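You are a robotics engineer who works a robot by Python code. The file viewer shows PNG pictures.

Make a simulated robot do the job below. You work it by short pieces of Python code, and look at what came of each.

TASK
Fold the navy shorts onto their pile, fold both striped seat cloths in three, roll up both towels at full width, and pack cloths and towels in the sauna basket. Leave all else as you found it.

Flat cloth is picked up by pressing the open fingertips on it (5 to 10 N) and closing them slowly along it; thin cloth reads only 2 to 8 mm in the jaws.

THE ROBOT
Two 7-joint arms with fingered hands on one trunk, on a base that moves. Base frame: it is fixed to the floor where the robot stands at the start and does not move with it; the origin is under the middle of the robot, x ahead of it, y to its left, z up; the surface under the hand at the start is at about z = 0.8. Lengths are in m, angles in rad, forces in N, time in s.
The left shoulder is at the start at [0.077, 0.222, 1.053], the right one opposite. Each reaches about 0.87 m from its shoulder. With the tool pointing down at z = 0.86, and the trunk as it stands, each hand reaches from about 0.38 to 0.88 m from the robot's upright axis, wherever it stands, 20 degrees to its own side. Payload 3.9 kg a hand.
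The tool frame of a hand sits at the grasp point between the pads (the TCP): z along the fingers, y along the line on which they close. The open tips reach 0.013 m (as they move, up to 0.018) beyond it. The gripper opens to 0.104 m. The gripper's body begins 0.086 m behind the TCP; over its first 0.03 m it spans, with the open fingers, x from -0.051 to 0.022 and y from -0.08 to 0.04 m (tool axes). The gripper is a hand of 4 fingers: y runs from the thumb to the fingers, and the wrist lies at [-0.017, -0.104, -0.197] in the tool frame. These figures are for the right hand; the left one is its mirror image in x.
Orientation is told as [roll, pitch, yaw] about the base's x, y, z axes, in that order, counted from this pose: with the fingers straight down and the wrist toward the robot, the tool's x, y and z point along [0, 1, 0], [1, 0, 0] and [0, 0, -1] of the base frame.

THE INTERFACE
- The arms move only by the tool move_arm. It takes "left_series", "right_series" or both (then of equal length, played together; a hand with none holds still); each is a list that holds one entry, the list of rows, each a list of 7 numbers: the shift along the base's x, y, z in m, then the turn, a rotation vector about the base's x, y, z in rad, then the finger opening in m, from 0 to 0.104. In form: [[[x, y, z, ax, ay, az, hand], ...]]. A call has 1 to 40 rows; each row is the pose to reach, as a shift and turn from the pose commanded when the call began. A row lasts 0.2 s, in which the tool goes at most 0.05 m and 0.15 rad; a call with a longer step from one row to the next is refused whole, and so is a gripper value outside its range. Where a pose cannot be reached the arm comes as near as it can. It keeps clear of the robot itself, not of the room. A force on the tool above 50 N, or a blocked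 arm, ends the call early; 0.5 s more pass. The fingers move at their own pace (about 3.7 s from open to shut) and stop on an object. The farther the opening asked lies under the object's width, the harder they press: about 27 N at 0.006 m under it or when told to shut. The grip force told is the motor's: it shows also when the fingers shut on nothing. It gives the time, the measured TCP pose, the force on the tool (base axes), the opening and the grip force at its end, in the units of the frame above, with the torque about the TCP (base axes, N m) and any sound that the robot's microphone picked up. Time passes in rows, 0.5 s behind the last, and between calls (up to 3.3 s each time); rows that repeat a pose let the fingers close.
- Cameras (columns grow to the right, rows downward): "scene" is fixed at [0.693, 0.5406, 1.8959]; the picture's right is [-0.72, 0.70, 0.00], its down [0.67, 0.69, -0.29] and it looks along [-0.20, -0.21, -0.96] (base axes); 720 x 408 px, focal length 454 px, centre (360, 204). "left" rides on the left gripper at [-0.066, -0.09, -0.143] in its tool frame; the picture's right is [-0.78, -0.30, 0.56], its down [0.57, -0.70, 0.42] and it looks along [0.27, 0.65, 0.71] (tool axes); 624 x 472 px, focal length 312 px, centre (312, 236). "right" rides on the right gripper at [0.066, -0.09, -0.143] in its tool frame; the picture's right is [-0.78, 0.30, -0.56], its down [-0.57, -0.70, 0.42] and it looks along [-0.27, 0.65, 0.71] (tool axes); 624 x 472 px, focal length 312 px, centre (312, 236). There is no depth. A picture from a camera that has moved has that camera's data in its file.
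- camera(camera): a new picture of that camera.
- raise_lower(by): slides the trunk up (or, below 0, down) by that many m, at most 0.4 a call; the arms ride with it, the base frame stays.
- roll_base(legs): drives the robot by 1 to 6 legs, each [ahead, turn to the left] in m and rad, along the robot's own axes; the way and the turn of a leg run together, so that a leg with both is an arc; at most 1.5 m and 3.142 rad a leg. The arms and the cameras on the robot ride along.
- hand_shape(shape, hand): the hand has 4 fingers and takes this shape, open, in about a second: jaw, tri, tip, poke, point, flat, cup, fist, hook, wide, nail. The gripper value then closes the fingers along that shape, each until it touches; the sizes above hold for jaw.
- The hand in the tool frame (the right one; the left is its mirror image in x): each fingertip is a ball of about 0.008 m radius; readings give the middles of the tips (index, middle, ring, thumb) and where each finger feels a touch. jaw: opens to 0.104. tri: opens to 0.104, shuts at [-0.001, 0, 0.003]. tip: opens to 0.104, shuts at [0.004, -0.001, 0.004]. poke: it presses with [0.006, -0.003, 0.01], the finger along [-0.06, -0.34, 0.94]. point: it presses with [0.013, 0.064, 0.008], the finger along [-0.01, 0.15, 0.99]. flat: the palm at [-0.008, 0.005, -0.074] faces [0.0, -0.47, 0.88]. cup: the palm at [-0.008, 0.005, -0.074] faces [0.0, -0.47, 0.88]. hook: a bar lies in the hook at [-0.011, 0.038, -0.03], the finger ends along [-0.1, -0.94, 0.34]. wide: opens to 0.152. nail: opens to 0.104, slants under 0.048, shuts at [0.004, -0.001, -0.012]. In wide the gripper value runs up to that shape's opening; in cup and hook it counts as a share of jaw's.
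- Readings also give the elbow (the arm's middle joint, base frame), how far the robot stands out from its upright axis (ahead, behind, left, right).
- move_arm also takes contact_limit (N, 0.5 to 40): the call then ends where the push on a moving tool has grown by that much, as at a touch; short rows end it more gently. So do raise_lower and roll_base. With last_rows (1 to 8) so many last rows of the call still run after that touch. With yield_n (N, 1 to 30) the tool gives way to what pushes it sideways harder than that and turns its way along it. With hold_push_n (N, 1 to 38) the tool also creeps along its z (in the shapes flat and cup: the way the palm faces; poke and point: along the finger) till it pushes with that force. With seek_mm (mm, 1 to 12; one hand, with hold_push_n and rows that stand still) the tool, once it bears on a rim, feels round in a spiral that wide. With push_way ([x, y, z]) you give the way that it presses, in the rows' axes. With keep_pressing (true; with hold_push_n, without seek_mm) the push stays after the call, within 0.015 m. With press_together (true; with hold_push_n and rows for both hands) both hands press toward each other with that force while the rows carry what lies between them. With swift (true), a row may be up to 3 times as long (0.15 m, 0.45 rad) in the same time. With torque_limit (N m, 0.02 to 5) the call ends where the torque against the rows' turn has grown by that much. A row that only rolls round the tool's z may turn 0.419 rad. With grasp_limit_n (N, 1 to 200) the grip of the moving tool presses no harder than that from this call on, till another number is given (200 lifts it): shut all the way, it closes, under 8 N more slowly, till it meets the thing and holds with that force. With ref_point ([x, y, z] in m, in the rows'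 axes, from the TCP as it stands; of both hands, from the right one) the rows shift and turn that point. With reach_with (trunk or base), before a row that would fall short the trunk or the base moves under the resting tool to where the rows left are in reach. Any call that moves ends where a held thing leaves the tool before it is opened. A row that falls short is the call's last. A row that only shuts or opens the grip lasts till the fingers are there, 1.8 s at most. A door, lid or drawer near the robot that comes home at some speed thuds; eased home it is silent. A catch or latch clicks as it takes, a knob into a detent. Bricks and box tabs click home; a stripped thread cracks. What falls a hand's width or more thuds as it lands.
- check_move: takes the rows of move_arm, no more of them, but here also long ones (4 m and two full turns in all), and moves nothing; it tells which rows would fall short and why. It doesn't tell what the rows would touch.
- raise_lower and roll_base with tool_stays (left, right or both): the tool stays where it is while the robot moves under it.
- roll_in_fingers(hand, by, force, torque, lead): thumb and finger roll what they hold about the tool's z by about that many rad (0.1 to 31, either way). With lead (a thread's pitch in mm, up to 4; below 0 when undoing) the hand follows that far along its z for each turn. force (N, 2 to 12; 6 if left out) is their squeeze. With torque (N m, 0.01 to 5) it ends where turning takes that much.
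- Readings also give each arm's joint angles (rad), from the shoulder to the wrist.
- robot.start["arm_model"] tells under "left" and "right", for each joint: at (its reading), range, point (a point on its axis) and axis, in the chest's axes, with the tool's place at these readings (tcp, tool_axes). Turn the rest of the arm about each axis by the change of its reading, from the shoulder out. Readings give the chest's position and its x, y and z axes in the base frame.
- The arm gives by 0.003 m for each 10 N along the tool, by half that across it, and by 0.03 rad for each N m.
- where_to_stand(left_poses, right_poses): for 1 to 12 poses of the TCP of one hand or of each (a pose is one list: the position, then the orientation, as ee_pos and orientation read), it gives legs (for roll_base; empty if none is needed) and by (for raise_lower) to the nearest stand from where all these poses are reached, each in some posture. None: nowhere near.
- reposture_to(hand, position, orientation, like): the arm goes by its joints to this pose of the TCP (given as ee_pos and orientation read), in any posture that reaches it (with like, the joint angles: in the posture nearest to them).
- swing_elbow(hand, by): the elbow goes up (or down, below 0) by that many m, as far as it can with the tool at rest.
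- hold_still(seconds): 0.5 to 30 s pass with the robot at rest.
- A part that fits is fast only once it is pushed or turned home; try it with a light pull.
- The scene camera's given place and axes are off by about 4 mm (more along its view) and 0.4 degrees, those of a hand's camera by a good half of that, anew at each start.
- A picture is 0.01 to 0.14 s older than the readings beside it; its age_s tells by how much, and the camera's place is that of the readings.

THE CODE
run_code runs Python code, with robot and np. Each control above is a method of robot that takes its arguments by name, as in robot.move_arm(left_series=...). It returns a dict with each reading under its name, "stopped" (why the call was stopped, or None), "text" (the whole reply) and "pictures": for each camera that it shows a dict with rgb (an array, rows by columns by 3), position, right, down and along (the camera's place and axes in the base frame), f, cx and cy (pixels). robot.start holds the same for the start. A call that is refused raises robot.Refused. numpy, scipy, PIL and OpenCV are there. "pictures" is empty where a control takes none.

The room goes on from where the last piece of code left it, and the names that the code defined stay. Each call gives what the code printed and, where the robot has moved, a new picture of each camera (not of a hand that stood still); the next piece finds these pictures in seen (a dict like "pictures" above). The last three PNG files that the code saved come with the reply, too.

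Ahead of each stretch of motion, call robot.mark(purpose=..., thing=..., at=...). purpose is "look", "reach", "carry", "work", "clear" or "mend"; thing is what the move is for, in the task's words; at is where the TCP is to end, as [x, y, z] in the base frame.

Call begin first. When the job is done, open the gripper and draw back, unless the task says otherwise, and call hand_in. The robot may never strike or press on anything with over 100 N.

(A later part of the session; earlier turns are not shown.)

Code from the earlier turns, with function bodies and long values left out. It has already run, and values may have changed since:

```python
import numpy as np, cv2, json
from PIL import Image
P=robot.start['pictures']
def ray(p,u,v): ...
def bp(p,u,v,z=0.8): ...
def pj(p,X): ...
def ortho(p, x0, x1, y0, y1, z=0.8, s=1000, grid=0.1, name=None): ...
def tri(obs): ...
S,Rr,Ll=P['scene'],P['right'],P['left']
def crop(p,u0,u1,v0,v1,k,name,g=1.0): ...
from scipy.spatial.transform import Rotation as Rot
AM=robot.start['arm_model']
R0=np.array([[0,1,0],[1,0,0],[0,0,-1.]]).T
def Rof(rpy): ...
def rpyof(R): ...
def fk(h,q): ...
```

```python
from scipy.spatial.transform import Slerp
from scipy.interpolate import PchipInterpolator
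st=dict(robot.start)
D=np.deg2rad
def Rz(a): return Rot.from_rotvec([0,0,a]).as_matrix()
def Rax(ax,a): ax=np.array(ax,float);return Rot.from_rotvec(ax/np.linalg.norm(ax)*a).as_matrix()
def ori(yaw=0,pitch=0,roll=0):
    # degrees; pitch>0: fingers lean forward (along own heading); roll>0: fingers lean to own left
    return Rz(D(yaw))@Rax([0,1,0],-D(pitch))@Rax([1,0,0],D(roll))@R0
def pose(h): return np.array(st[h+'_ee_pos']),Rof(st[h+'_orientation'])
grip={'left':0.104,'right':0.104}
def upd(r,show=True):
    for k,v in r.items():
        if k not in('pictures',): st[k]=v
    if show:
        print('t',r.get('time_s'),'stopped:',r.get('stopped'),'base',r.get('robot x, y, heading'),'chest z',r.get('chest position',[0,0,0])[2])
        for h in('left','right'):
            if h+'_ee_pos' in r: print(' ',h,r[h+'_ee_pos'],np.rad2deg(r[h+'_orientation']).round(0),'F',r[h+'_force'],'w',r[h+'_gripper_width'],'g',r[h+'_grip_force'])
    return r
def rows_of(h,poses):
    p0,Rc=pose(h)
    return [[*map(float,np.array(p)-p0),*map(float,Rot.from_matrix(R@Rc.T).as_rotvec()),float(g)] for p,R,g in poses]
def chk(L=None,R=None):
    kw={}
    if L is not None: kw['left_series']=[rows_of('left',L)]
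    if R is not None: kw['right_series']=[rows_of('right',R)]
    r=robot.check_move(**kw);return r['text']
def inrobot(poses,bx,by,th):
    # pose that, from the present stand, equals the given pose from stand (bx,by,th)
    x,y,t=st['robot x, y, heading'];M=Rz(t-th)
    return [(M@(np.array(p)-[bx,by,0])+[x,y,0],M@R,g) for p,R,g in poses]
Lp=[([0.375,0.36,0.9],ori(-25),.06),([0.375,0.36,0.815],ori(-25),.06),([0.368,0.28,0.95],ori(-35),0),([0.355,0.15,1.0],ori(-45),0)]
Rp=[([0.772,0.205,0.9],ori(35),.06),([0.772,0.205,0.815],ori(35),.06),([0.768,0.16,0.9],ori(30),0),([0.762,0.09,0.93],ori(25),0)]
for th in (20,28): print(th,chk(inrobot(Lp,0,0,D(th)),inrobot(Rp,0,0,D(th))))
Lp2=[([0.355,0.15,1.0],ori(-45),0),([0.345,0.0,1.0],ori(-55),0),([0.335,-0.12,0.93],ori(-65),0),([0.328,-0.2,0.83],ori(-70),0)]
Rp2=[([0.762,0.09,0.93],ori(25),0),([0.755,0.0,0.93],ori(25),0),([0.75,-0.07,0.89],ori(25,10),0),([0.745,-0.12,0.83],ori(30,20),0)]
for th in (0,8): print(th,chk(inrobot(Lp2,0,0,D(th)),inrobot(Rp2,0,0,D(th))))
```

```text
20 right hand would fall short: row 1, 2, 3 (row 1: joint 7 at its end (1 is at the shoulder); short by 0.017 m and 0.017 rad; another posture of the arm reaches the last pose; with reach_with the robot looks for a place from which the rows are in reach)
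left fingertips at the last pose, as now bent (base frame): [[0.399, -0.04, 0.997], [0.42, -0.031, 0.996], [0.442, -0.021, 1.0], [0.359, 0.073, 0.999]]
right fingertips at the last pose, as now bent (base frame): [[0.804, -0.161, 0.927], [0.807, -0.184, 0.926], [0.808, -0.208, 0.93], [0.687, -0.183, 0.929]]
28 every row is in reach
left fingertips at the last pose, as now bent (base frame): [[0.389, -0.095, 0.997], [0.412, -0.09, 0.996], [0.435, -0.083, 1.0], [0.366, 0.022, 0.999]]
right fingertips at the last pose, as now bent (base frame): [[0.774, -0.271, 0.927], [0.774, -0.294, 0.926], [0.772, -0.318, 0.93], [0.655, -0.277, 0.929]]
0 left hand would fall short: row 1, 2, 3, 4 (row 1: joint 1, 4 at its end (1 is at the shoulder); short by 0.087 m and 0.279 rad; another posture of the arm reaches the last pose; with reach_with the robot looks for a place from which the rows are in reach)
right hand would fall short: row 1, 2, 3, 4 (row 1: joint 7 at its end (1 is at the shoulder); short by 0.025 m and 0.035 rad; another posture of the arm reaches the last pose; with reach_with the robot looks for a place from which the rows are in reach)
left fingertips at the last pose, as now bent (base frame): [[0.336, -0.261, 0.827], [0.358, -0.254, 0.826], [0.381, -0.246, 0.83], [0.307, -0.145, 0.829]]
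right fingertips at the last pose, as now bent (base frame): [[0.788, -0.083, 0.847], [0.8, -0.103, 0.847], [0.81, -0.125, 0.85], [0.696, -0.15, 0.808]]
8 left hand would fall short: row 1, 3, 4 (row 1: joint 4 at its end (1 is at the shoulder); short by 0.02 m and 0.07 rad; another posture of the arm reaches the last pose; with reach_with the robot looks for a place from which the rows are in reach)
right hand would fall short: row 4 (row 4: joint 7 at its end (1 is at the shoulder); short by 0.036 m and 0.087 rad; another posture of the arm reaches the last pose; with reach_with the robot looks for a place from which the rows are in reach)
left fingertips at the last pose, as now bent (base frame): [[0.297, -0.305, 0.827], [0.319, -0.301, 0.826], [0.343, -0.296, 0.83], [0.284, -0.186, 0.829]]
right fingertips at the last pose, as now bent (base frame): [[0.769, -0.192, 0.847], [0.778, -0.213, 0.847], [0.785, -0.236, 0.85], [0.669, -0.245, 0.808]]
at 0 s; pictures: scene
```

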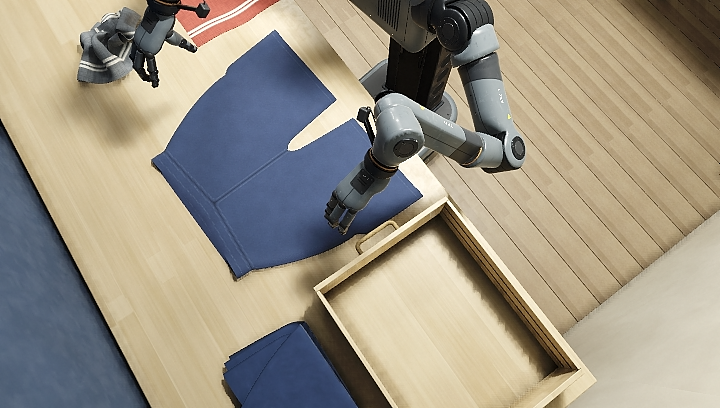

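```python
LIM={h:np.array(AM[h]['range']) for h in('left','right')}
AX={h:np.array(AM[h]['axis'])/np.linalg.norm(AM[h]['axis'],axis=1)[:,None] for h in LIM}
PT={h:np.array(AM[h]['point']) for h in LIM}
def fkj(h,q):
    m=AM[h];R=np.eye(3);t=np.zeros(3);pts=[];axs=[]
    for i in range(7):
        a=AX[h][i];p=PT[h][i];pts.append(R@p+t);axs.append(R@a)
        th=q[i]-m['at'][i];K=np.array([[0,-a[2],a[1]],[a[2],0,-a[0]],[-a[1],a[0],0]])
        Ri=np.eye(3)+np.sin(th)*K+(1-np.cos(th))*K@K
        t=R@(p-Ri@p)+t;R=R@Ri
    P_=R@np.array(m['tcp'])+t;pts=np.array(pts);axs=np.array(axs)
    J=np.vstack([np.cross(axs,P_-pts).T,axs.T])
    return P_,R@np.array(m['tool_axes']).T,pts,J
def ik(h,p,R,q0,it=60,mar=0.06):
    q=np.array(q0,float);lo=LIM[h][:,0]+mar;hi=LIM[h][:,1]-mar;W=np.array([1,1,1,.25,.25,.25])
    for k in range(it):
        P_,Rc,pts,J=fkj(h,q)
        e=np.r_[p-P_,Rot.from_matrix(R@Rc.T).as_rotvec()]*W;J=J*W[:,None]
        if np.linalg.norm(e)<3e-4:break
        free=np.ones(7,bool)
        for _ in range(3):
            Jf=J*free;dq=Jf.T@np.linalg.solve(Jf@Jf.T+4e-4*np.eye(6),e)
            bad=((q<=lo+1e-6)&(dq<0))|((q>=hi-1e-6)&(dq>0))
            if not bad.any():break
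            free&=~bad
        n=np.abs(dq).max()
        if n>0.3:dq*=0.3/n
        q=np.clip(q+dq,lo,hi)
    return q,np.linalg.norm(e),pts
def tochest(p,R,b):
    M=Rz(-b[2]);return M@(np.array(p)-[b[0],b[1],b[3]]),M@R
def follow(h,poses,bases,q0=None,verb=True):
    q=np.array(st[h+'_joint angles'] if q0 is None else q0);out=[]
    if np.ndim(bases)==1:bases=[bases]*len(poses)
    for (p,R,g),b in zip(poses,bases):
        q,e,pts=ik(h,*tochest(p,R,b),q)
        w=(Rz(b[2])@pts.T).T+[b[0],b[1],b[3]]
        out.append((q,e,w))
        if verb:print(h[0],np.round(p,3),'err %.3f'%e,q.round(2),'elb',w[3].round(2),'wr',w[5].round(2))
    return out
for cz in(1.05,1.12):
  for th in(25,):
    b=[0,0,D(th),cz];print('cz',cz,'th',th)
    o1=follow('left',Lp,b);o2=follow('right',Rp,b)
    b=[0,0,D(0),cz]
    follow('left',Lp2,b,o1[-1][0]);follow('right',Rp2,b,o2[-1][0])
print('yaw range of right hand at (0.6,-0.2,0.82)')
for sgn in(1,-1):
    q=st['right_joint angles']
    for y in range(0,121,15):
        q,e,_=ik('right',*tochest([0.55,-0.2,0.82],ori(sgn*y),[0,0,0,1.05]),q);print(sgn*y,round(e,3),q.round(2))
for sgn in(1,-1):
    q=st['left_joint angles']
    for y in range(0,121,15):
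        q,e,_=ik('left',*tochest([0.55,0.2,0.82],ori(sgn*y),[0,0,0,1.05]),q);print(sgn*y,round(e,3),q.round(2))
```

```text
cz 1.05 th 25
l [0.375 0.36  0.9  ] err 0.000 [ 0.42  0.89 -0.13  2.31  1.24 -1.56  0.07] elb [0.   0.48 0.9 ] wr [0.29 0.42 1.1 ]
l [0.375 0.36  0.815] err 0.000 [ 0.25  0.85 -0.24  2.29  1.07 -1.4  -0.03] elb [-0.03  0.46  0.87] wr [0.29 0.42 1.01]
l [0.368 0.28  0.95 ] err 0.000 [ 0.63  0.81 -0.2   2.38  1.35 -1.68  0.17] elb [0.06 0.48 0.91] wr [0.29 0.35 1.15]
l [0.355 0.15  1.   ] err 0.000 [ 0.96  0.64 -0.42  2.42  1.4  -1.72  0.41] elb [0.15 0.45 0.95] wr [0.29 0.24 1.2 ]
r [0.772 0.205 0.9  ] err 0.007 [ 1.54  0.73 -1.37  0.74 -1.57  0.94 -2.94] elb [ 0.46 -0.12  1.09] wr [0.69 0.13 1.09]
r [0.772 0.205 0.815] err 0.006 [ 1.43  0.68 -1.42  0.71 -1.57  0.8  -2.94] elb [ 0.46 -0.12  1.06] wr [0.69 0.13 1.01]
r [0.768 0.16  0.9  ] err 0.000 [ 1.54  0.88 -1.42  0.9  -1.57  0.94 -2.84] elb [ 0.46 -0.17  1.11] wr [0.69 0.09 1.1 ]
r [0.762 0.09  0.93 ] err 0.000 [ 1.56  1.11 -1.43  1.12 -1.59  0.99 -2.74] elb [ 0.45 -0.23  1.13] wr [0.67 0.03 1.13]
l [0.355 0.15  1.   ] err 0.029 [ 0.47  2.51  0.14  2.45  2.8  -0.74 -0.17] elb [0.03 0.39 1.28] wr [0.33 0.23 1.21]
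l [0.345 0.    1.   ] err 0.008 [-0.21  2.51  1.01  2.45  2.36 -0.59  0.41] elb [0.12 0.38 1.29] wr [0.31 0.09 1.2 ]
l [ 0.335 -0.12   0.93 ] err 0.078 [-1.09  2.51  1.54  2.45  1.75 -0.56  0.56] elb [0.23 0.4  1.21] wr [0.33 0.07 1.14]
l [ 0.328 -0.2    0.83 ] err 0.182 [-1.09  2.51  1.35  2.45  1.86 -0.33  0.26] elb [0.23 0.4  1.2 ] wr [0.35 0.09 1.08]
r [0.762 0.09  0.93 ] err 0.021 [ 1.7   0.3  -1.36  0.51 -1.57  0.95 -2.94] elb [ 0.38 -0.18  1.1 ] wr [0.65 0.03 1.12]
r [0.755 0.    0.93 ] err 0.017 [ 1.63  0.58 -1.36  0.81 -1.57  0.96 -2.94] elb [ 0.38 -0.26  1.11] wr [ 0.65 -0.05  1.12]
r [ 0.75 -0.07  0.89] err 0.006 [ 1.51  0.85 -1.42  1.1  -1.57  0.68 -2.94] elb [ 0.35 -0.34  1.09] wr [ 0.63 -0.14  1.06]
r [ 0.745 -0.12   0.83 ] err 0.019 [ 1.44  1.01 -1.62  1.27 -1.57  0.26 -2.94] elb [ 0.33 -0.39  1.09] wr [ 0.59 -0.2   0.98]
cz 1.12 th 25
l [0.375 0.36  0.9  ] err 0.000 [ 0.28  0.86 -0.22  2.3   1.1  -1.43 -0.01] elb [-0.03  0.46  0.94] wr [0.29 0.42 1.1 ]
l [0.375 0.36  0.815] err 0.000 [ 0.16  0.81 -0.34  2.22  0.95 -1.26 -0.11] elb [-0.05  0.44  0.92] wr [0.29 0.42 1.01]
l [0.368 0.28  0.95 ] err 0.000 [ 0.45  0.8  -0.29  2.41  1.18 -1.56  0.07] elb [0.02 0.46 0.95] wr [0.29 0.35 1.15]
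l [0.355 0.15  1.   ] err 0.000 [ 0.64  0.34 -0.46  2.45  1.01 -1.9   0.21] elb [0.13 0.38 0.92] wr [0.29 0.24 1.2 ]
r [0.772 0.205 0.9  ] err 0.005 [ 1.45  0.69 -1.41  0.72 -1.57  0.82 -2.94] elb [ 0.46 -0.12  1.13] wr [0.69 0.13 1.1 ]
r [0.772 0.205 0.815] err 0.009 [ 1.35  0.6  -1.47  0.64 -1.57  0.68 -2.94] elb [ 0.46 -0.11  1.1 ] wr [0.69 0.13 1.01]
r [0.768 0.16  0.9  ] err 0.000 [ 1.46  0.84 -1.48  0.89 -1.58  0.81 -2.81] elb [ 0.46 -0.16  1.15] wr [0.69 0.09 1.1 ]
r [0.762 0.09  0.93 ] err 0.000 [ 1.49  1.08 -1.5   1.14 -1.61  0.85 -2.69] elb [ 0.45 -0.23  1.18] wr [0.67 0.03 1.13]
l [0.355 0.15  1.   ] err 0.076 [ 0.48  0.72  0.02  2.45  1.41 -1.95  0.32] elb [0.23 0.4  0.95] wr [0.39 0.24 1.22]
l [0.345 0.    1.   ] err 0.046 [ 0.74  0.39 -0.54  2.45  0.98 -1.95  0.53] elb [0.3  0.29 0.94] wr [0.35 0.07 1.21]
l [ 0.335 -0.12   0.93 ] err 0.000 [ 0.66  0.27 -0.96  2.38  0.6  -1.7   0.47] elb [0.27 0.25 0.91] wr [ 0.31 -0.02  1.13]
l [ 0.328 -0.2    0.83 ] err 0.000 [ 0.65  0.18 -1.2   2.07  0.46 -1.39  0.42] elb [0.26 0.23 0.9 ] wr [ 0.31 -0.1   1.03]
r [0.762 0.09  0.93 ] err 0.019 [ 1.61  0.26 -1.42  0.5  -1.57  0.85 -2.94] elb [ 0.38 -0.17  1.14] wr [0.65 0.03 1.12]
r [0.755 0.    0.93 ] err 0.014 [ 1.55  0.55 -1.42  0.8  -1.57  0.85 -2.94] elb [ 0.38 -0.26  1.15] wr [ 0.65 -0.05  1.12]
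r [ 0.75 -0.07  0.89] err 0.005 [ 1.44  0.8  -1.5   1.06 -1.57  0.55 -2.94] elb [ 0.36 -0.33  1.14] wr [ 0.63 -0.14  1.06]
r [ 0.745 -0.12   0.83 ] err 0.018 [ 1.38  0.92 -1.71  1.18 -1.57  0.12 -2.94] elb [ 0.34 -0.37  1.13] wr [ 0.59 -0.2   0.98]
yaw range of right hand at (0.6,-0.2,0.82)
0 0.0 [ 0.73  1.27 -0.65  1.97 -2.16  1.22 -2.31]
15 0.0 [ 0.69  1.32 -0.64  1.92 -1.98  1.05 -2.65]
30 0.007 [ 1.4   1.51 -1.56  1.88 -1.57  0.63 -2.94]
45 0.053 [ 1.91  1.43 -2.17  1.94 -1.58  0.38 -2.94]
60 0.091 [ 2.15  1.27 -2.51  1.97 -1.66  0.12 -2.94]
75 0.053 [ 2.06  1.01 -2.51  1.54 -2.8  -0.74 -1.79]
90 0.054 [ 2.01  0.92 -2.51  1.37 -2.8  -0.99 -1.92]
105 0.059 [ 1.96  0.81 -2.51  1.2  -2.8  -1.23 -2.06]
120 0.069 [ 1.88  0.7  -2.51  0.99 -2.8  -1.47 -2.19]
0 0.0 [ 0.73  1.27 -0.65  1.97 -2.16  1.22 -2.31]
-15 0.0 [ 0.78  1.2  -0.67  1.99 -2.29  1.43 -2.02]
-30 0.0 [ 0.84  1.11 -0.71  1.96 -2.38  1.64 -1.79]
-45 0.0 [ 0.89  1.02 -0.73  1.91 -2.44  1.84 -1.58]
-60 0.0 [ 1.03  0.99 -0.88  1.81 -2.37  1.95 -1.31]
-75 0.0 [ 1.26  0.98 -1.16  1.67 -2.14  1.95 -1.  ]
-90 0.0 [ 1.42  0.94 -1.37  1.53 -1.93  1.94 -0.75]
-105 0.0 [ 1.5   0.89 -1.49  1.39 -1.75  1.95 -0.55]
-120 0.0 [ 1.56  0.84 -1.6   1.26 -1.57  1.94 -0.37]
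0 0.0 [ 0.4   0.88 -0.47  2.21  0.54 -1.52  0.87]
15 0.0 [ 0.44  0.81 -0.54  2.19  0.4  -1.69  1.11]
30 0.0 [ 0.5   0.73 -0.59  2.14  0.3  -1.86  1.33]
45 0.0 [ 0.71  0.89 -0.82  2.12  0.51 -1.95  1.76]
60 0.0 [ 1.04  1.02 -1.13  2.09  0.84 -1.95  2.21]
75 0.0 [ 1.27  1.02 -1.34  2.01  1.11 -1.95  2.52]
90 0.0 [ 1.44  0.98 -1.48  1.91  1.35 -1.93  2.77]
105 0.006 [ 1.5   0.92 -1.53  1.77  1.54 -1.95  2.94]
120 0.0 [ 2.13  0.59 -2.35  1.6   2.27 -1.45  2.94]
0 0.0 [ 0.4   0.88 -0.47  2.21  0.54 -1.52  0.87]
-15 0.0 [ 0.37  0.94 -0.41  2.2   0.73 -1.38  0.61]
-30 0.0 [ 0.37  0.98 -0.36  2.17  0.95 -1.28  0.32]
-45 0.0 [ 0.41  1.01 -0.34  2.1   1.18 -1.25 -0.  ]
-60 0.0 [ 0.47  1.01 -0.34  2.    1.4  -1.29 -0.32]
-75 0.0 [ 0.56  0.99 -0.36  1.89  1.57 -1.39 -0.61]
-90 0.0 [ 0.65  0.95 -0.39  1.77  1.68 -1.52 -0.87]
-105 0.0 [ 0.74  0.9  -0.44  1.65  1.76 -1.67 -1.11]
-120 0.0 [ 0.83  0.85 -0.49  1.53  1.79 -1.81 -1.33]
at 0 s; pictures: none, as the robot has not moved
```

```python
def segd(a,b,c,d):
    t=np.linspace(0,1,9)[:,None];A=a+(b-a)*t;B=c+(d-c)*t
    return np.linalg.norm(A[:,None]-B[None],axis=2).min()
def clear(wl,pl,wr,pr):
    Ls=[(wl[1],wl[3]),(wl[3],wl[5]),(wl[5],np.array(pl))];Rs=[(wr[1],wr[3]),(wr[3],wr[5]),(wr[5],np.array(pr))]
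    return min(segd(*a,*b) for a in Ls for b in Rs)
def foldp(s,yl=(-25,-70),yr=(25,5)):
    c=(1-np.cos(np.pi*s))/2*0.5+s*0.5;hh=np.sin(np.pi*s)**0.9 if 0<s<1 else 0
    pl=np.array([0.375,0.36,0.815])*(1-c)+np.array([0.328,-0.2,0.825])*c+[0,0,0.16*hh]
    pr=np.array([0.772,0.205,0.815])*(1-c)+np.array([0.745,-0.12,0.825])*c+[0,0,0.11*hh]
    return (pl,ori(yl[0]+(yl[1]-yl[0])*c),0),(pr,ori(yr[0]+(yr[1]-yr[0])*c,15*c),0)
ss=np.linspace(0,1,11)
ql0=[0.25,0.85,-0.24,2.29,1.07,-1.4,-0.03];qr0=[1.0,0.8,-0.9,0.9,-1.8,1.0,-2.7]
for b in([0,0,D(25),1.05],[0,0,D(30),1.05],[0,0,D(25),1.1],[0,0,D(12),1.1],[-0.06,-0.02,D(15),1.08],[-0.1,-0.03,D(10),1.08],[-0.12,-0.03,D(0),1.08],[-0.08,-0.02,D(0),1.08]):
    L_=[foldp(s)[0] for s in ss];R_=[foldp(s)[1] for s in ss]
    ol=follow('left',L_,b,ql0,False);orr=follow('right',R_,b,qr0,False)
    print(np.round(b,2));print('  L',[int(o[1]*1000) for o in ol]);print('  R',[int(o[1]*1000) for o in orr]);print('  clr',[int(100*clear(a[2],l[0],c[2],r[0])) for a,c,l,r in zip(ol,orr,L_,R_)])
```

```text
[0.   0.   0.44 1.05]
  L [0, 0, 0, 0, 0, 0, 0, 0, 0, 0, 0]
  R [0, 0, 0, 0, 0, 0, 0, 0, 0, 0, 0]
  clr [41, 39, 38, 35, 33, 30, 25, 20, 17, 15, 15]
[0.   0.   0.52 1.05]
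  L [0, 0, 0, 0, 0, 0, 0, 0, 0, 0, 0]
  R [0, 0, 0, 0, 0, 0, 0, 0, 0, 0, 0]
  clr [41, 39, 38, 36, 33, 29, 23, 19, 16, 14, 13]
[0.   0.   0.44 1.1 ]
  L [0, 0, 0, 0, 0, 0, 0, 0, 0, 0, 0]
  R [0, 0, 0, 0, 0, 0, 0, 0, 0, 0, 0]
  clr [41, 39, 38, 36, 33, 31, 26, 22, 18, 17, 17]
[0.   0.   0.21 1.1 ]
  L [0, 1, 25, 39, 42, 33, 11, 0, 0, 0, 0]
  R [21, 6, 0, 0, 0, 0, 0, 0, 0, 0, 0]
  clr [40, 38, 37, 35, 32, 30, 28, 26, 22, 21, 20]
[-0.06 -0.02  0.26  1.08]
  L [0, 0, 0, 0, 0, 0, 0, 0, 0, 0, 0]
  R [59, 45, 31, 21, 0, 0, 0, 0, 0, 0, 0]
  clr [38, 36, 33, 29, 30, 28, 26, 24, 22, 21, 21]
[-0.1  -0.03  0.17  1.08]
  L [0, 0, 0, 0, 0, 0, 0, 0, 0, 0, 0]
  R [117, 93, 76, 57, 39, 25, 2, 0, 0, 0, 0]
  clr [38, 34, 32, 28, 25, 21, 21, 20, 19, 18, 18]
[-0.12 -0.03  0.    1.08]
  L [0, 0, 0, 0, 0, 0, 0, 0, 0, 0, 0]
  R [186, 162, 135, 105, 85, 66, 48, 34, 24, 19, 16]
  clr [37, 36, 33, 27, 24, 20, 17, 13, 11, 9, 9]
[-0.08 -0.02  0.    1.08]
  L [0, 0, 0, 0, 0, 0, 0, 25, 77, 129, 180]
  R [137, 117, 90, 71, 52, 35, 22, 0, 0, 0, 0]
  clr [38, 36, 31, 28, 25, 21, 17, 18, 19, 20, 21]
at 0 s; pictures: none, as the robot has not moved
```

```python
def dz(poses,d): return [(np.array(p)+[0,0,d],R,g) for p,R,g in poses]
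def short(t): return '\n'.join(l for l in t.split('\n') if 'fingertips' not in l)
for th,up in((25,0.05),(22,0.05),(25,0.08),(28,0.05)):
    L_=[([0.375,0.36,0.9],ori(-25),.06)]+[foldp(s)[0] for s in np.linspace(0,1,15)]
    R_=[([0.772,0.205,0.9],ori(25),.06)]+[foldp(s)[1] for s in np.linspace(0,1,15)]
    L_+= [(L_[-1][0]+[0,0,0.06],L_[-1][1],0.05)];R_+= [(R_[-1][0]+[0,0,0.06],R_[-1][1],0.05)]
    print(th,up,short(chk(dz(inrobot(L_,0,0,D(th)),-up),dz(inrobot(R_,0,0,D(th)),-up))))
```

```text
25 0.05 every row is in reach
22 0.05 every row is in reach
25 0.08 every row is in reach
28 0.05 every row is in reach
at 0 s; pictures: scene
```

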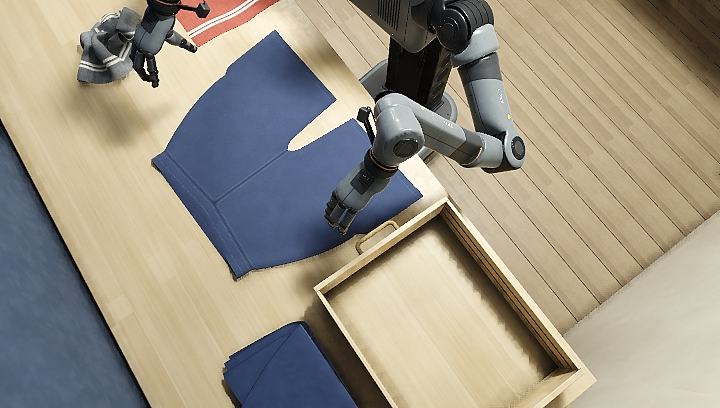

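```python
def plan(ways,step=0.04,rstep=0.11,nmin=2,ease=True):
    hs=list(ways);n=len(ways[hs[0]]);full={}
    for h in hs:
        p0,Rc=pose(h);w=[(p0,Rc,grip[h])]
        for p,R,g in ways[h]:
            w.append((np.array(w[-1][0] if p is None else p,float),w[-1][1] if R is None else R,w[-1][2] if g is None else g))
        full[h]=w
    dur=np.full(n,1e-3)
    for h in hs:
        w=full[h]
        for i in range(n):
            dur[i]=max(dur[i],np.linalg.norm(w[i+1][0]-w[i][0])/step,Rot.from_matrix(w[i+1][1]@w[i][1].T).magnitude()/rstep,0.3)
    T=np.r_[0,np.cumsum(dur)];N=max(nmin,int(np.ceil(T[-1]*(1.15 if ease else 1))))
    while True:
        u=np.arange(1,N+1)/N
        if ease:u=0.6*u+0.4*(1-np.cos(np.pi*u))/2
        t=np.clip(u*T[-1],0,T[-1]);out={};ok=True
        for h in hs:
            w=full[h];Pp=PchipInterpolator(T,np.array([a[0] for a in w]))(t)
            Rs=Slerp(T,Rot.from_matrix([a[1] for a in w]))(t).as_matrix()
            G=np.interp(t,T,[a[2] for a in w]);out[h]=list(zip(Pp,Rs,G))
            pp=np.vstack([w[0][0],Pp]);RR=np.concatenate([[w[0][1]],Rs])
            if np.linalg.norm(np.diff(pp,axis=0),axis=1).max()>0.049:ok=False
            if max(Rot.from_matrix(RR[i+1]@RR[i].T).magnitude() for i in range(N))>0.147:ok=False
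        if ok:return out
        N+=1
def send(out,show=True,**kw):
    N=len(next(iter(out.values())));r=None
    for i in range(0,N,40):
        a={h+'_series':[rows_of(h,out[h][i:i+40])] for h in out}
        r=upd(robot.move_arm(**a,**kw),show and i+40>=N)
        for h in out:grip[h]=float(out[h][i:i+40][-1][2])
        if r['stopped']:
            if i+40<N:print('STOPPED',r['stopped'])
            break
    ex=[l for l in r['text'].split('\n') if any(k in l for k in('short','sound','touch','left the','slip','bump','heard'))]
    if ex and show:print('  NOTE',ex)
    return r
def go(L=None,R=None,step=0.04,rstep=0.11,nmin=2,ease=True,check=False,show=True,**kw):
    ways={}
    if L is not None:ways['left']=L
    if R is not None:ways['right']=R
    out=plan(ways,step,rstep,nmin,ease)
    if check:
        t=short(chk(out.get('left',[None])[:40] if L is not None else None,out.get('right',[None])[:40] if R is not None else None))
        if check=='only' or 'every row' not in t:
            print('CHECK',len(next(iter(out.values()))),t);return None
    return send(out,show,**kw)
robot.mark(purpose='reach',thing='navy shorts',at=[0.375,0.36,0.85])
upd(robot.raise_lower(by=0.05),False)
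r=upd(robot.roll_base(legs=[[0,0.436]]));print(r['text'])
```

```text
t 3.0 stopped: None base [-0.0015, -0.001, 0.417] chest z 1.101
  left [0.3387, 0.5039, 1.0248] [-0. -0. 24.] F [-0.1, -0.1, 0.1] w 0.1037 g 0.0
  right [0.6185, 0.0577, 1.0347] [ 0.  0. 24.] F [0.4, 0.1, -0.5] w 0.1037 g 0.0
time_s: 3.0
left_ee_pos: [0.3387, 0.5039, 1.0248]
left_orientation: [-0.003, -0.007, 0.423]
left_force: [-0.1, -0.1, 0.1]
left_moment: [0.0, -0.01, 0.0]
left_gripper_width: 0.1037
left_grip_force: 0.0
left_shape: jaw
left_fingertips: [[-0.0119, 0.0591, 0.003], [0.0113, 0.0601, 0.0035], [0.0355, 0.0597, 0.0], [-0.0001, -0.0602, 0.0012]]
left_joint angles: [0.372, 1.028, 0.134, 2.265, 1.0, -1.775, 0.621]
left_elbow: [-0.0219, 0.4989, 0.98]
right_ee_pos: [0.6185, 0.0577, 1.0347]
right_orientation: [0.0, 0.005, 0.415]
right_force: [0.4, 0.1, -0.5]
right_moment: [0.0, 0.03, 0.01]
right_gripper_width: 0.1037
right_grip_force: 0.0
right_shape: jaw
right_fingertips: [[0.0122, 0.0588, 0.0031], [-0.0112, 0.0595, 0.0042], [-0.0348, 0.0598, -0.0007], [-0.0004, -0.0598, 0.0016]]
right_joint angles: [1.079, 1.215, -0.572, 1.744, -1.955, 1.504, -2.478]
right_elbow: [0.4262, -0.3021, 1.1119]
trunk travel left (down, up): [-0.554, 0.386]
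robot x, y, heading: [-0.0015, -0.001, 0.417]
stands out: [0.66, 0.24, 0.54, 0.53]
chest position: [0.0005, -0.0007, 1.101]
chest axes: [[0.9139, 0.406, -0.0002], [-0.406, 0.9139, 0.0006], [0.0004, -0.0005, 1.0]]
at 3 s; pictures: scene, right, left
```

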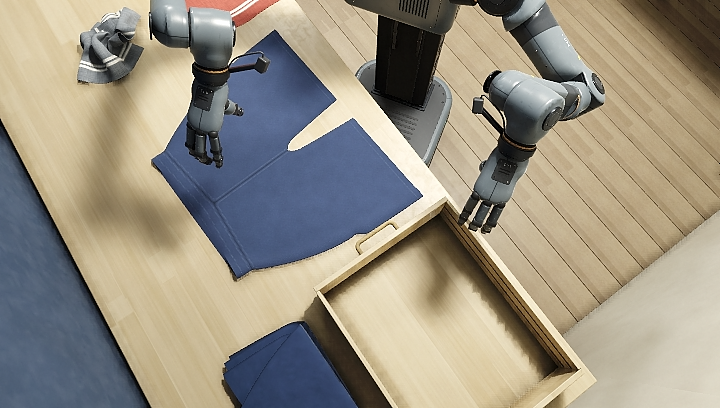

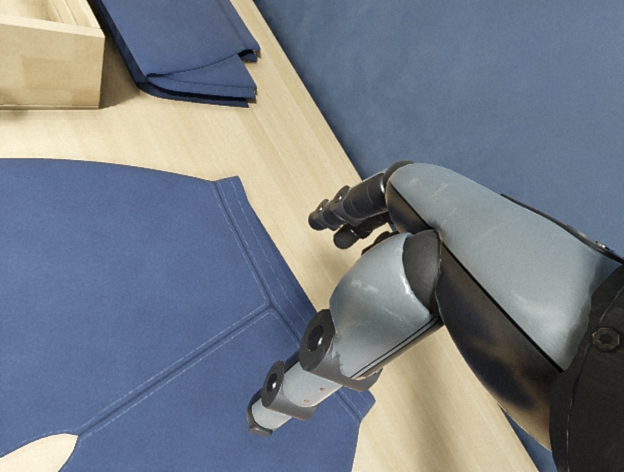

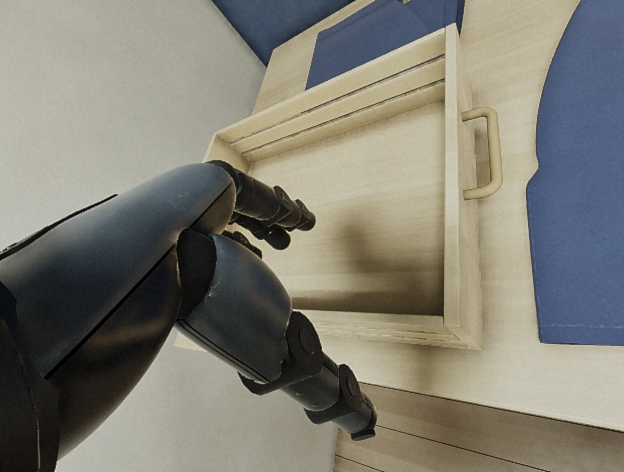

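```python
keep={'a':dict(seen)}
S,Rr,Ll=seen['scene'],seen['right'],seen['left']
print('waist L',tri([(S,237,280),(Rr,238,176)]))
print('hem L',tri([(S,423,196),(Ll,540,342)]), bp(Ll,540,342,0.803),bp(S,423,196,0.803))
print('crotch',tri([(S,288,149),(Rr,77,436)]))
print('basket nr top',tri([(S,447,197),(Ll,459,333)]),'bottom',bp(Ll,481,348,0.8),'far r bottom',bp(Rr,100,108,0.8))
for z in(0.83,0.84):print('pile',z,'far left',bp(Ll,318,31,z).round(3),'left edge',bp(Ll,305,88,z).round(3),'waist c',bp(Rr,257,49,z).round(3),'near c',bp(Rr,147,75,z).round(3))
print(tri([(S,300,324),(Rr,147,75)]))
ortho(Ll,0.25,1.2,0.2,1.1,z=0.835,s=900,name='ol.png')
ortho(Rr,0.4,1.15,-0.2,0.8,z=0.803,s=1000,grid=0.05,name='or.png')
crop(Rr,60,300,0,130,5,'a.png',0.7)
```

```text
waist L (array([0.8113, 0.235 , 0.8096]), [array([-2. , -0.1]), array([-3. , -0.7])])
hem L (array([0.344 , 0.4025, 0.8274]), [array([-0.4, -0.2]), array([-1.4,  0.4])]) [0.34875137 0.40109425 0.803     ] [0.33582547 0.40045408 0.803     ]
crotch (array([0.5031, 0.0702, 0.8166]), [array([-1.9,  0.6]), array([-7.9,  2.9])])
basket nr top (array([0.3364, 0.4521, 0.9158]), [array([-1.1, -0.4]), array([-3.1,  1.6])]) bottom [0.34653527 0.45156962 0.8       ] far r bottom [0.70168775 0.38944182 0.8       ]
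pile 0.83 far left [1.106 0.667 0.83 ] left edge [0.902 0.691 0.83 ] waist c [1.03  0.457 0.83 ] near c [0.773 0.409 0.83 ]
pile 0.84 far left [1.082 0.66  0.84 ] left edge [0.884 0.683 0.84 ] waist c [1.015 0.446 0.84 ] near c [0.765 0.4   0.84 ]
(array([0.7718, 0.4168, 0.8245]), [array([-2.5,  0.5]), array([-4.5, -1.1])])
at 3 s; pictures: ol.png, or.png, a.png
```

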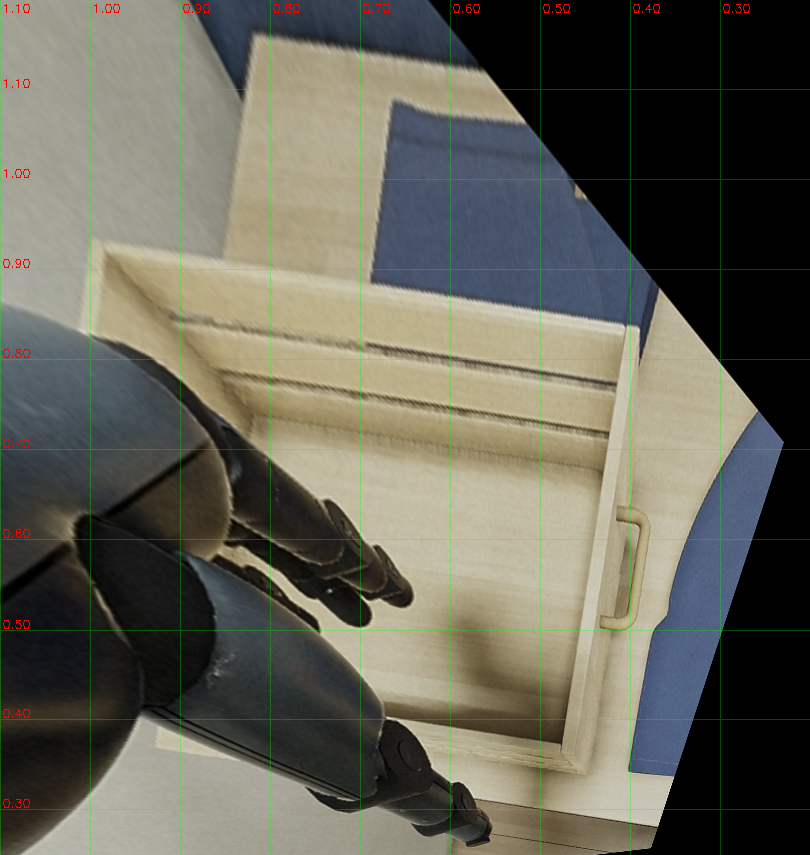

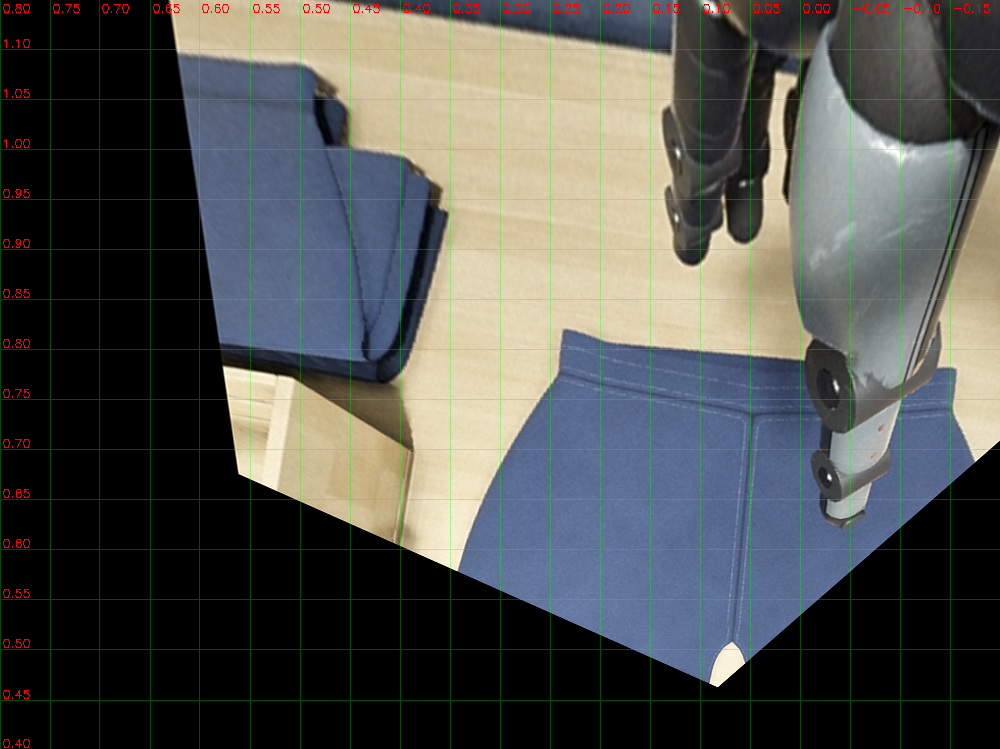

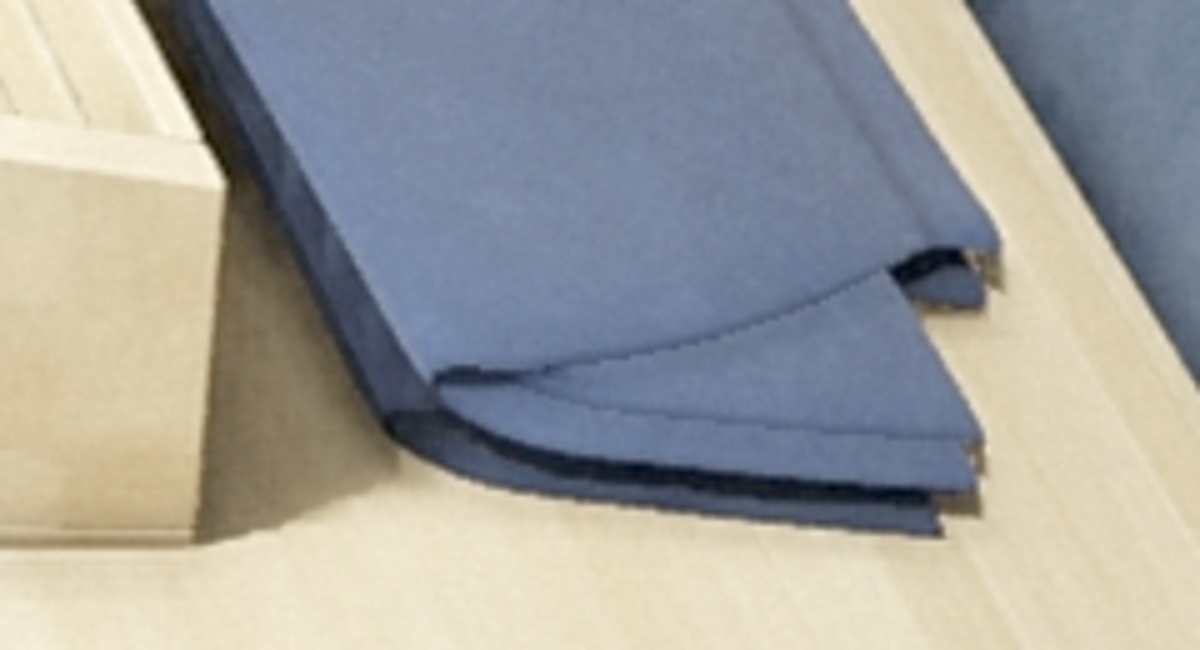

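```python
robot.mark(purpose='reach',thing='navy shorts',at=[0.39,0.361,0.83])
r=go(L=[([0.385,0.37,0.98],ori(-15),0.07),([0.39,0.361,0.9],ori(-25),0.065),([0.39,0.361,0.832],ori(-25),0.065)],
     R=[([0.735,0.17,0.94],ori(28),0.07),([0.762,0.2,0.87],ori(28),0.065),([0.762,0.2,0.832],ori(28),0.065)],check=True)
print(st['left_fingertips'],st['right_fingertips'],st['left_elbow'],st['right_elbow'])
```

```text
t 5.9 stopped: None base [-0.0015, -0.001, 0.415] chest z 1.1001
  left [0.3902, 0.3611, 0.8319] [  0.   0. -25.] F [0.0, -0.1, 0.1] w 0.0659 g 0.0
  right [0.762, 0.2001, 0.8321] [-0. -0. 28.] F [0.2, 0.2, -0.1] w 0.0664 g 0.0
[[-0.0098, 0.0405, 0.0039], [0.0119, 0.0404, 0.0043], [0.0329, 0.0411, -0.0004], [0.0002, -0.0413, 0.0028]] [[0.0097, 0.0398, 0.0037], [-0.0105, 0.04, 0.004], [-0.0329, 0.0415, -0.0002], [0.0003, -0.041, 0.004]] [-0.032, 0.466, 0.9261] [0.4489, -0.1198, 1.0432]
at 6 s; pictures: scene, right, left
```

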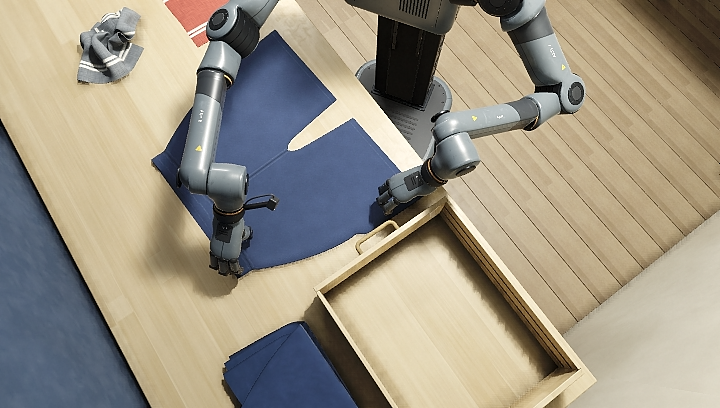

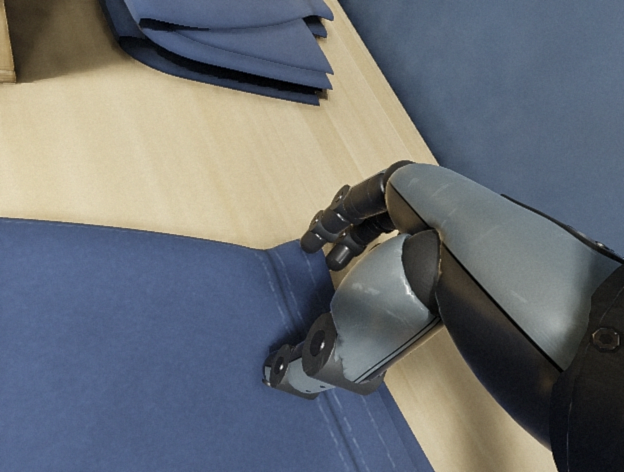

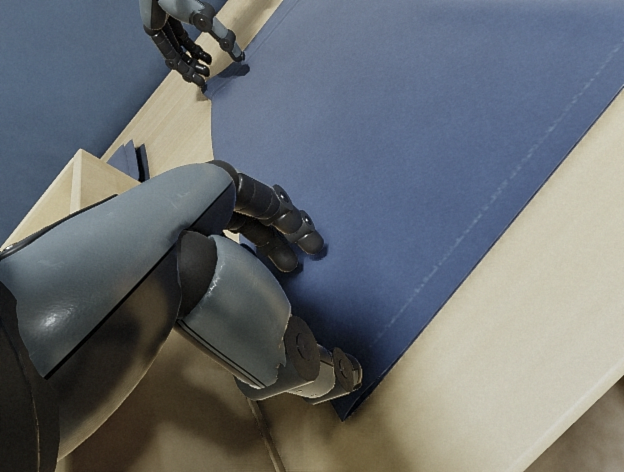

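```python
def press(hs,f=7,down=0.006,n=7):
    kw={h+'_series':[[[0,0,-down*min(1,(i+1)/2),0,0,0,grip[h]] for i in range(n)]] for h in hs}
    return upd(robot.move_arm(**kw,hold_push_n=f))
def shut(hs,f=7,n=10,to=0.0,shift=None,**k):
    kw={}
    for h in hs:
        s=np.zeros(3) if shift is None else np.array(shift[h],float)
        kw[h+'_series']=[[[*map(float,s*min(1,(i+1)/n)),0,0,0,float(to+(grip[h]-to)*max(0,1-(i+1)/n))] for i in range(n+2)]]
    r=upd(robot.move_arm(**kw,hold_push_n=f,**k))
    for h in hs:grip[h]=to
    return r
robot.mark(purpose='reach',thing='navy shorts',at=[0.39,0.361,0.815])
r=press(['left','right'])
r=shut(['left','right']);print(r['text'])
```

```text
t 7.8 stopped: None base [-0.0015, -0.001, 0.415] chest z 1.1
  left [0.3896, 0.3616, 0.8171] [  0.  -1. -25.] F [-0.3, 0.2, 5.9] w 0.0615 g 0.0
  right [0.7607, 0.2011, 0.8126] [ 0. -0. 28.] F [-0.2, 0.0, 6.9] w 0.0523 g 3.2
t 16.2 stopped: None base [-0.0015, -0.001, 0.415] chest z 1.1
  left [0.3896, 0.3606, 0.8168] [  0.  -1. -25.] F [0.8, 0.0, 8.5] w 0.0082 g 26.8
  right [0.7609, 0.2011, 0.8111] [ 0. -1. 28.] F [0.5, 0.1, 7.1] w 0.0101 g 26.7
time_s: 16.2
left_ee_pos: [0.3896, 0.3606, 0.8168]
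left_orientation: [0.004, -0.01, -0.442]
left_force: [0.8, 0.0, 8.5]
left_mean force: [0.9, -0.61, 7.11]
left_moment: [-0.07, -0.11, -0.01]
left_gripper_width: 0.0082
left_grip_force: 26.8
left_shape: jaw
left_fingertips: [[-0.0084, 0.0111, 0.0035], [0.0114, 0.0123, 0.004], [0.0301, 0.0076, 0.0007], [-0.0012, -0.0037, 0.0001]]
left_joint angles: [0.216, 0.887, -0.34, 2.21, 1.021, -1.241, -0.065]
left_elbow: [-0.0361, 0.462, 0.922]
right_ee_pos: [0.7609, 0.2011, 0.8111]
right_orientation: [0.002, -0.011, 0.489]
right_force: [0.5, 0.1, 7.1]
right_mean force: [0.7, 0.62, 6.8]
right_moment: [0.02, 0.01, 0.03]
right_gripper_width: 0.0101
right_grip_force: 26.7
right_shape: jaw
right_fingertips: [[0.008, 0.0121, 0.0031], [-0.0103, 0.0143, 0.0028], [-0.0303, 0.0093, -0.0004], [0.0014, -0.0041, -0.0002]]
right_joint angles: [1.169, 0.522, -0.826, 0.714, -2.215, 0.925, -2.829]
right_elbow: [0.446, -0.1161, 1.0352]
left joints allow a turn about the tool's z of: [3.316, -1.571]
right joints allow a turn about the tool's z of: [0.873, 0.0]
trunk travel left (down, up): [-0.554, 0.386]
robot x, y, heading: [-0.0015, -0.001, 0.415]
stands out: [0.83, 0.24, 0.52, 0.36]
chest position: [-0.0014, -0.0011, 1.1]
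chest axes: [[0.9139, 0.4059, 0.0018], [-0.4059, 0.9139, 0.0001], [-0.0016, -0.0008, 1.0]]
at 16 s; pictures: scene, right, left
```

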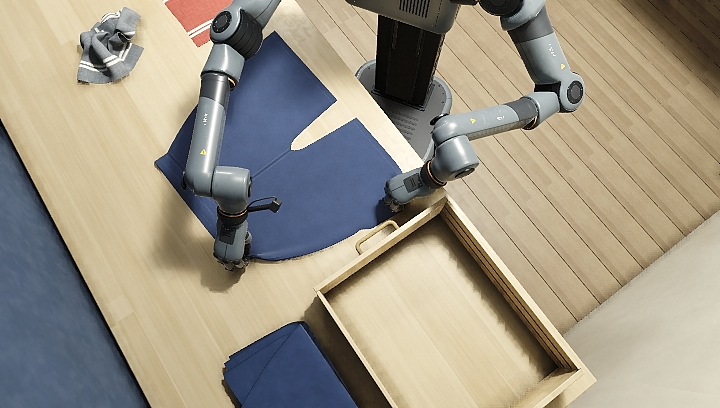

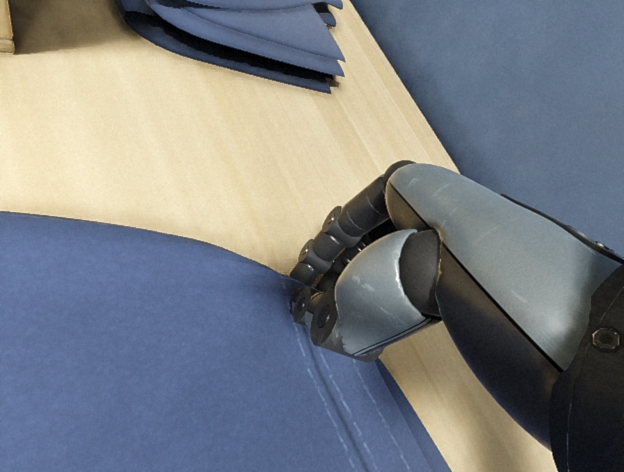

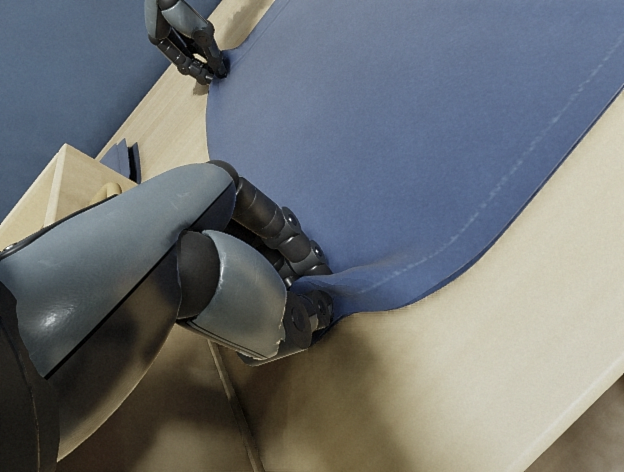

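```python
def mirror(p,a,b):
    p,a,b=[np.array(x,float) for x in(p,a,b)];d=(b-a)/np.linalg.norm(b-a);return a+2*d*((p-a)@d)-(p-a)
S=seen['scene'];off=np.array([0.009,0.001,0])
print('waist R',bp(S,154.5,162.5,0.803)+off,'hem R',bp(S,275,31,0.803)+off,'crotch',bp(S,290,150,0.803)+off)
ca,cb=[0.318,0.083],[0.745,0.05]
print(mirror([0.39,0.335],ca,cb),mirror([0.745,0.185],ca,cb))
def foldw(s,pl0,pl1,pr0,pr1,hl,hr,yl,yr):
    c=(1-np.cos(np.pi*s))/2*0.5+s*0.5;hh=np.sin(np.pi*s)**0.8 if 0<s<1 else 0
    pl=np.array(pl0)*(1-c)+np.array(pl1)*c+[0,0,hl*hh];pr=np.array(pr0)*(1-c)+np.array(pr1)*c+[0,0,hr*hh]
    return (pl,ori(yl[0]+(yl[1]-yl[0])*c),0),(pr,ori(yr[0]+(yr[1]-yr[0])*c,10*c,15*c),0)
args=(pose('left')[0],[0.348,-0.185,0.83],pose('right')[0],[0.735,-0.095,0.83],0.18,0.12,(-25,-68),(28,10))
W=[foldw(s,*args) for s in np.linspace(0,0.75,7)[1:]]
robot.mark(purpose='work',thing='navy shorts',at=[0.348,-0.185,0.83])
r=go(L=[w[0] for w in W],R=[w[1] for w in W],step=0.03,check=True)
```

```text
waist R [ 0.7781083 -0.144268   0.803    ] hem R [ 0.29079594 -0.23078993  0.803     ] crotch [0.50299443 0.0731796  0.803     ]
[ 0.35042548 -0.17707035] [ 0.72425738 -0.08339694]
t 21.6 stopped: None base [-0.0015, -0.001, 0.415] chest z 1.1003
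  left [0.3563, -0.0753, 0.9588] [ -0.   1. -59.] F [0.7, 0.2, -0.2] w 0.0065 g 26.7
  right [0.7409, -0.0366, 0.9114] [12. -7. 14.] F [-0.3, 0.5, -0.7] w 0.0082 g 26.9
at 22 s; pictures: scene, right, left
```

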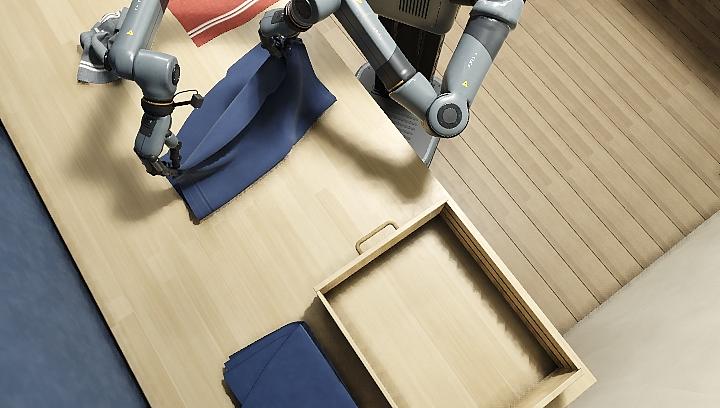

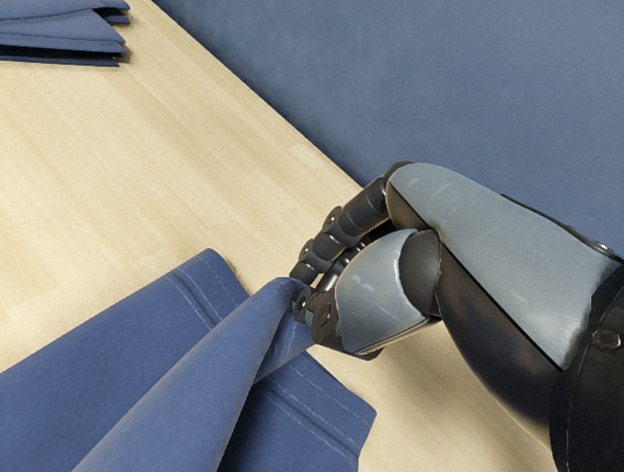

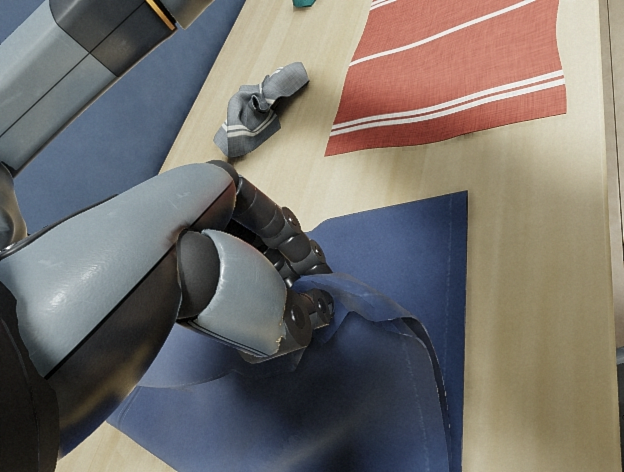

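```python
keep['b']=dict(seen)
S,Rr,Ll=seen['scene'],seen['right'],seen['left']
crop(S,120,380,0,240,4,'a.png',0.6)
ortho(Ll,0.1,0.95,-1.5,0.1,z=0.803,s=800,name='ol.png')
crop(Ll,80,500,170,472,3,'b.png',0.6)
```

```text
at 22 s; pictures: a.png, ol.png, b.png
```

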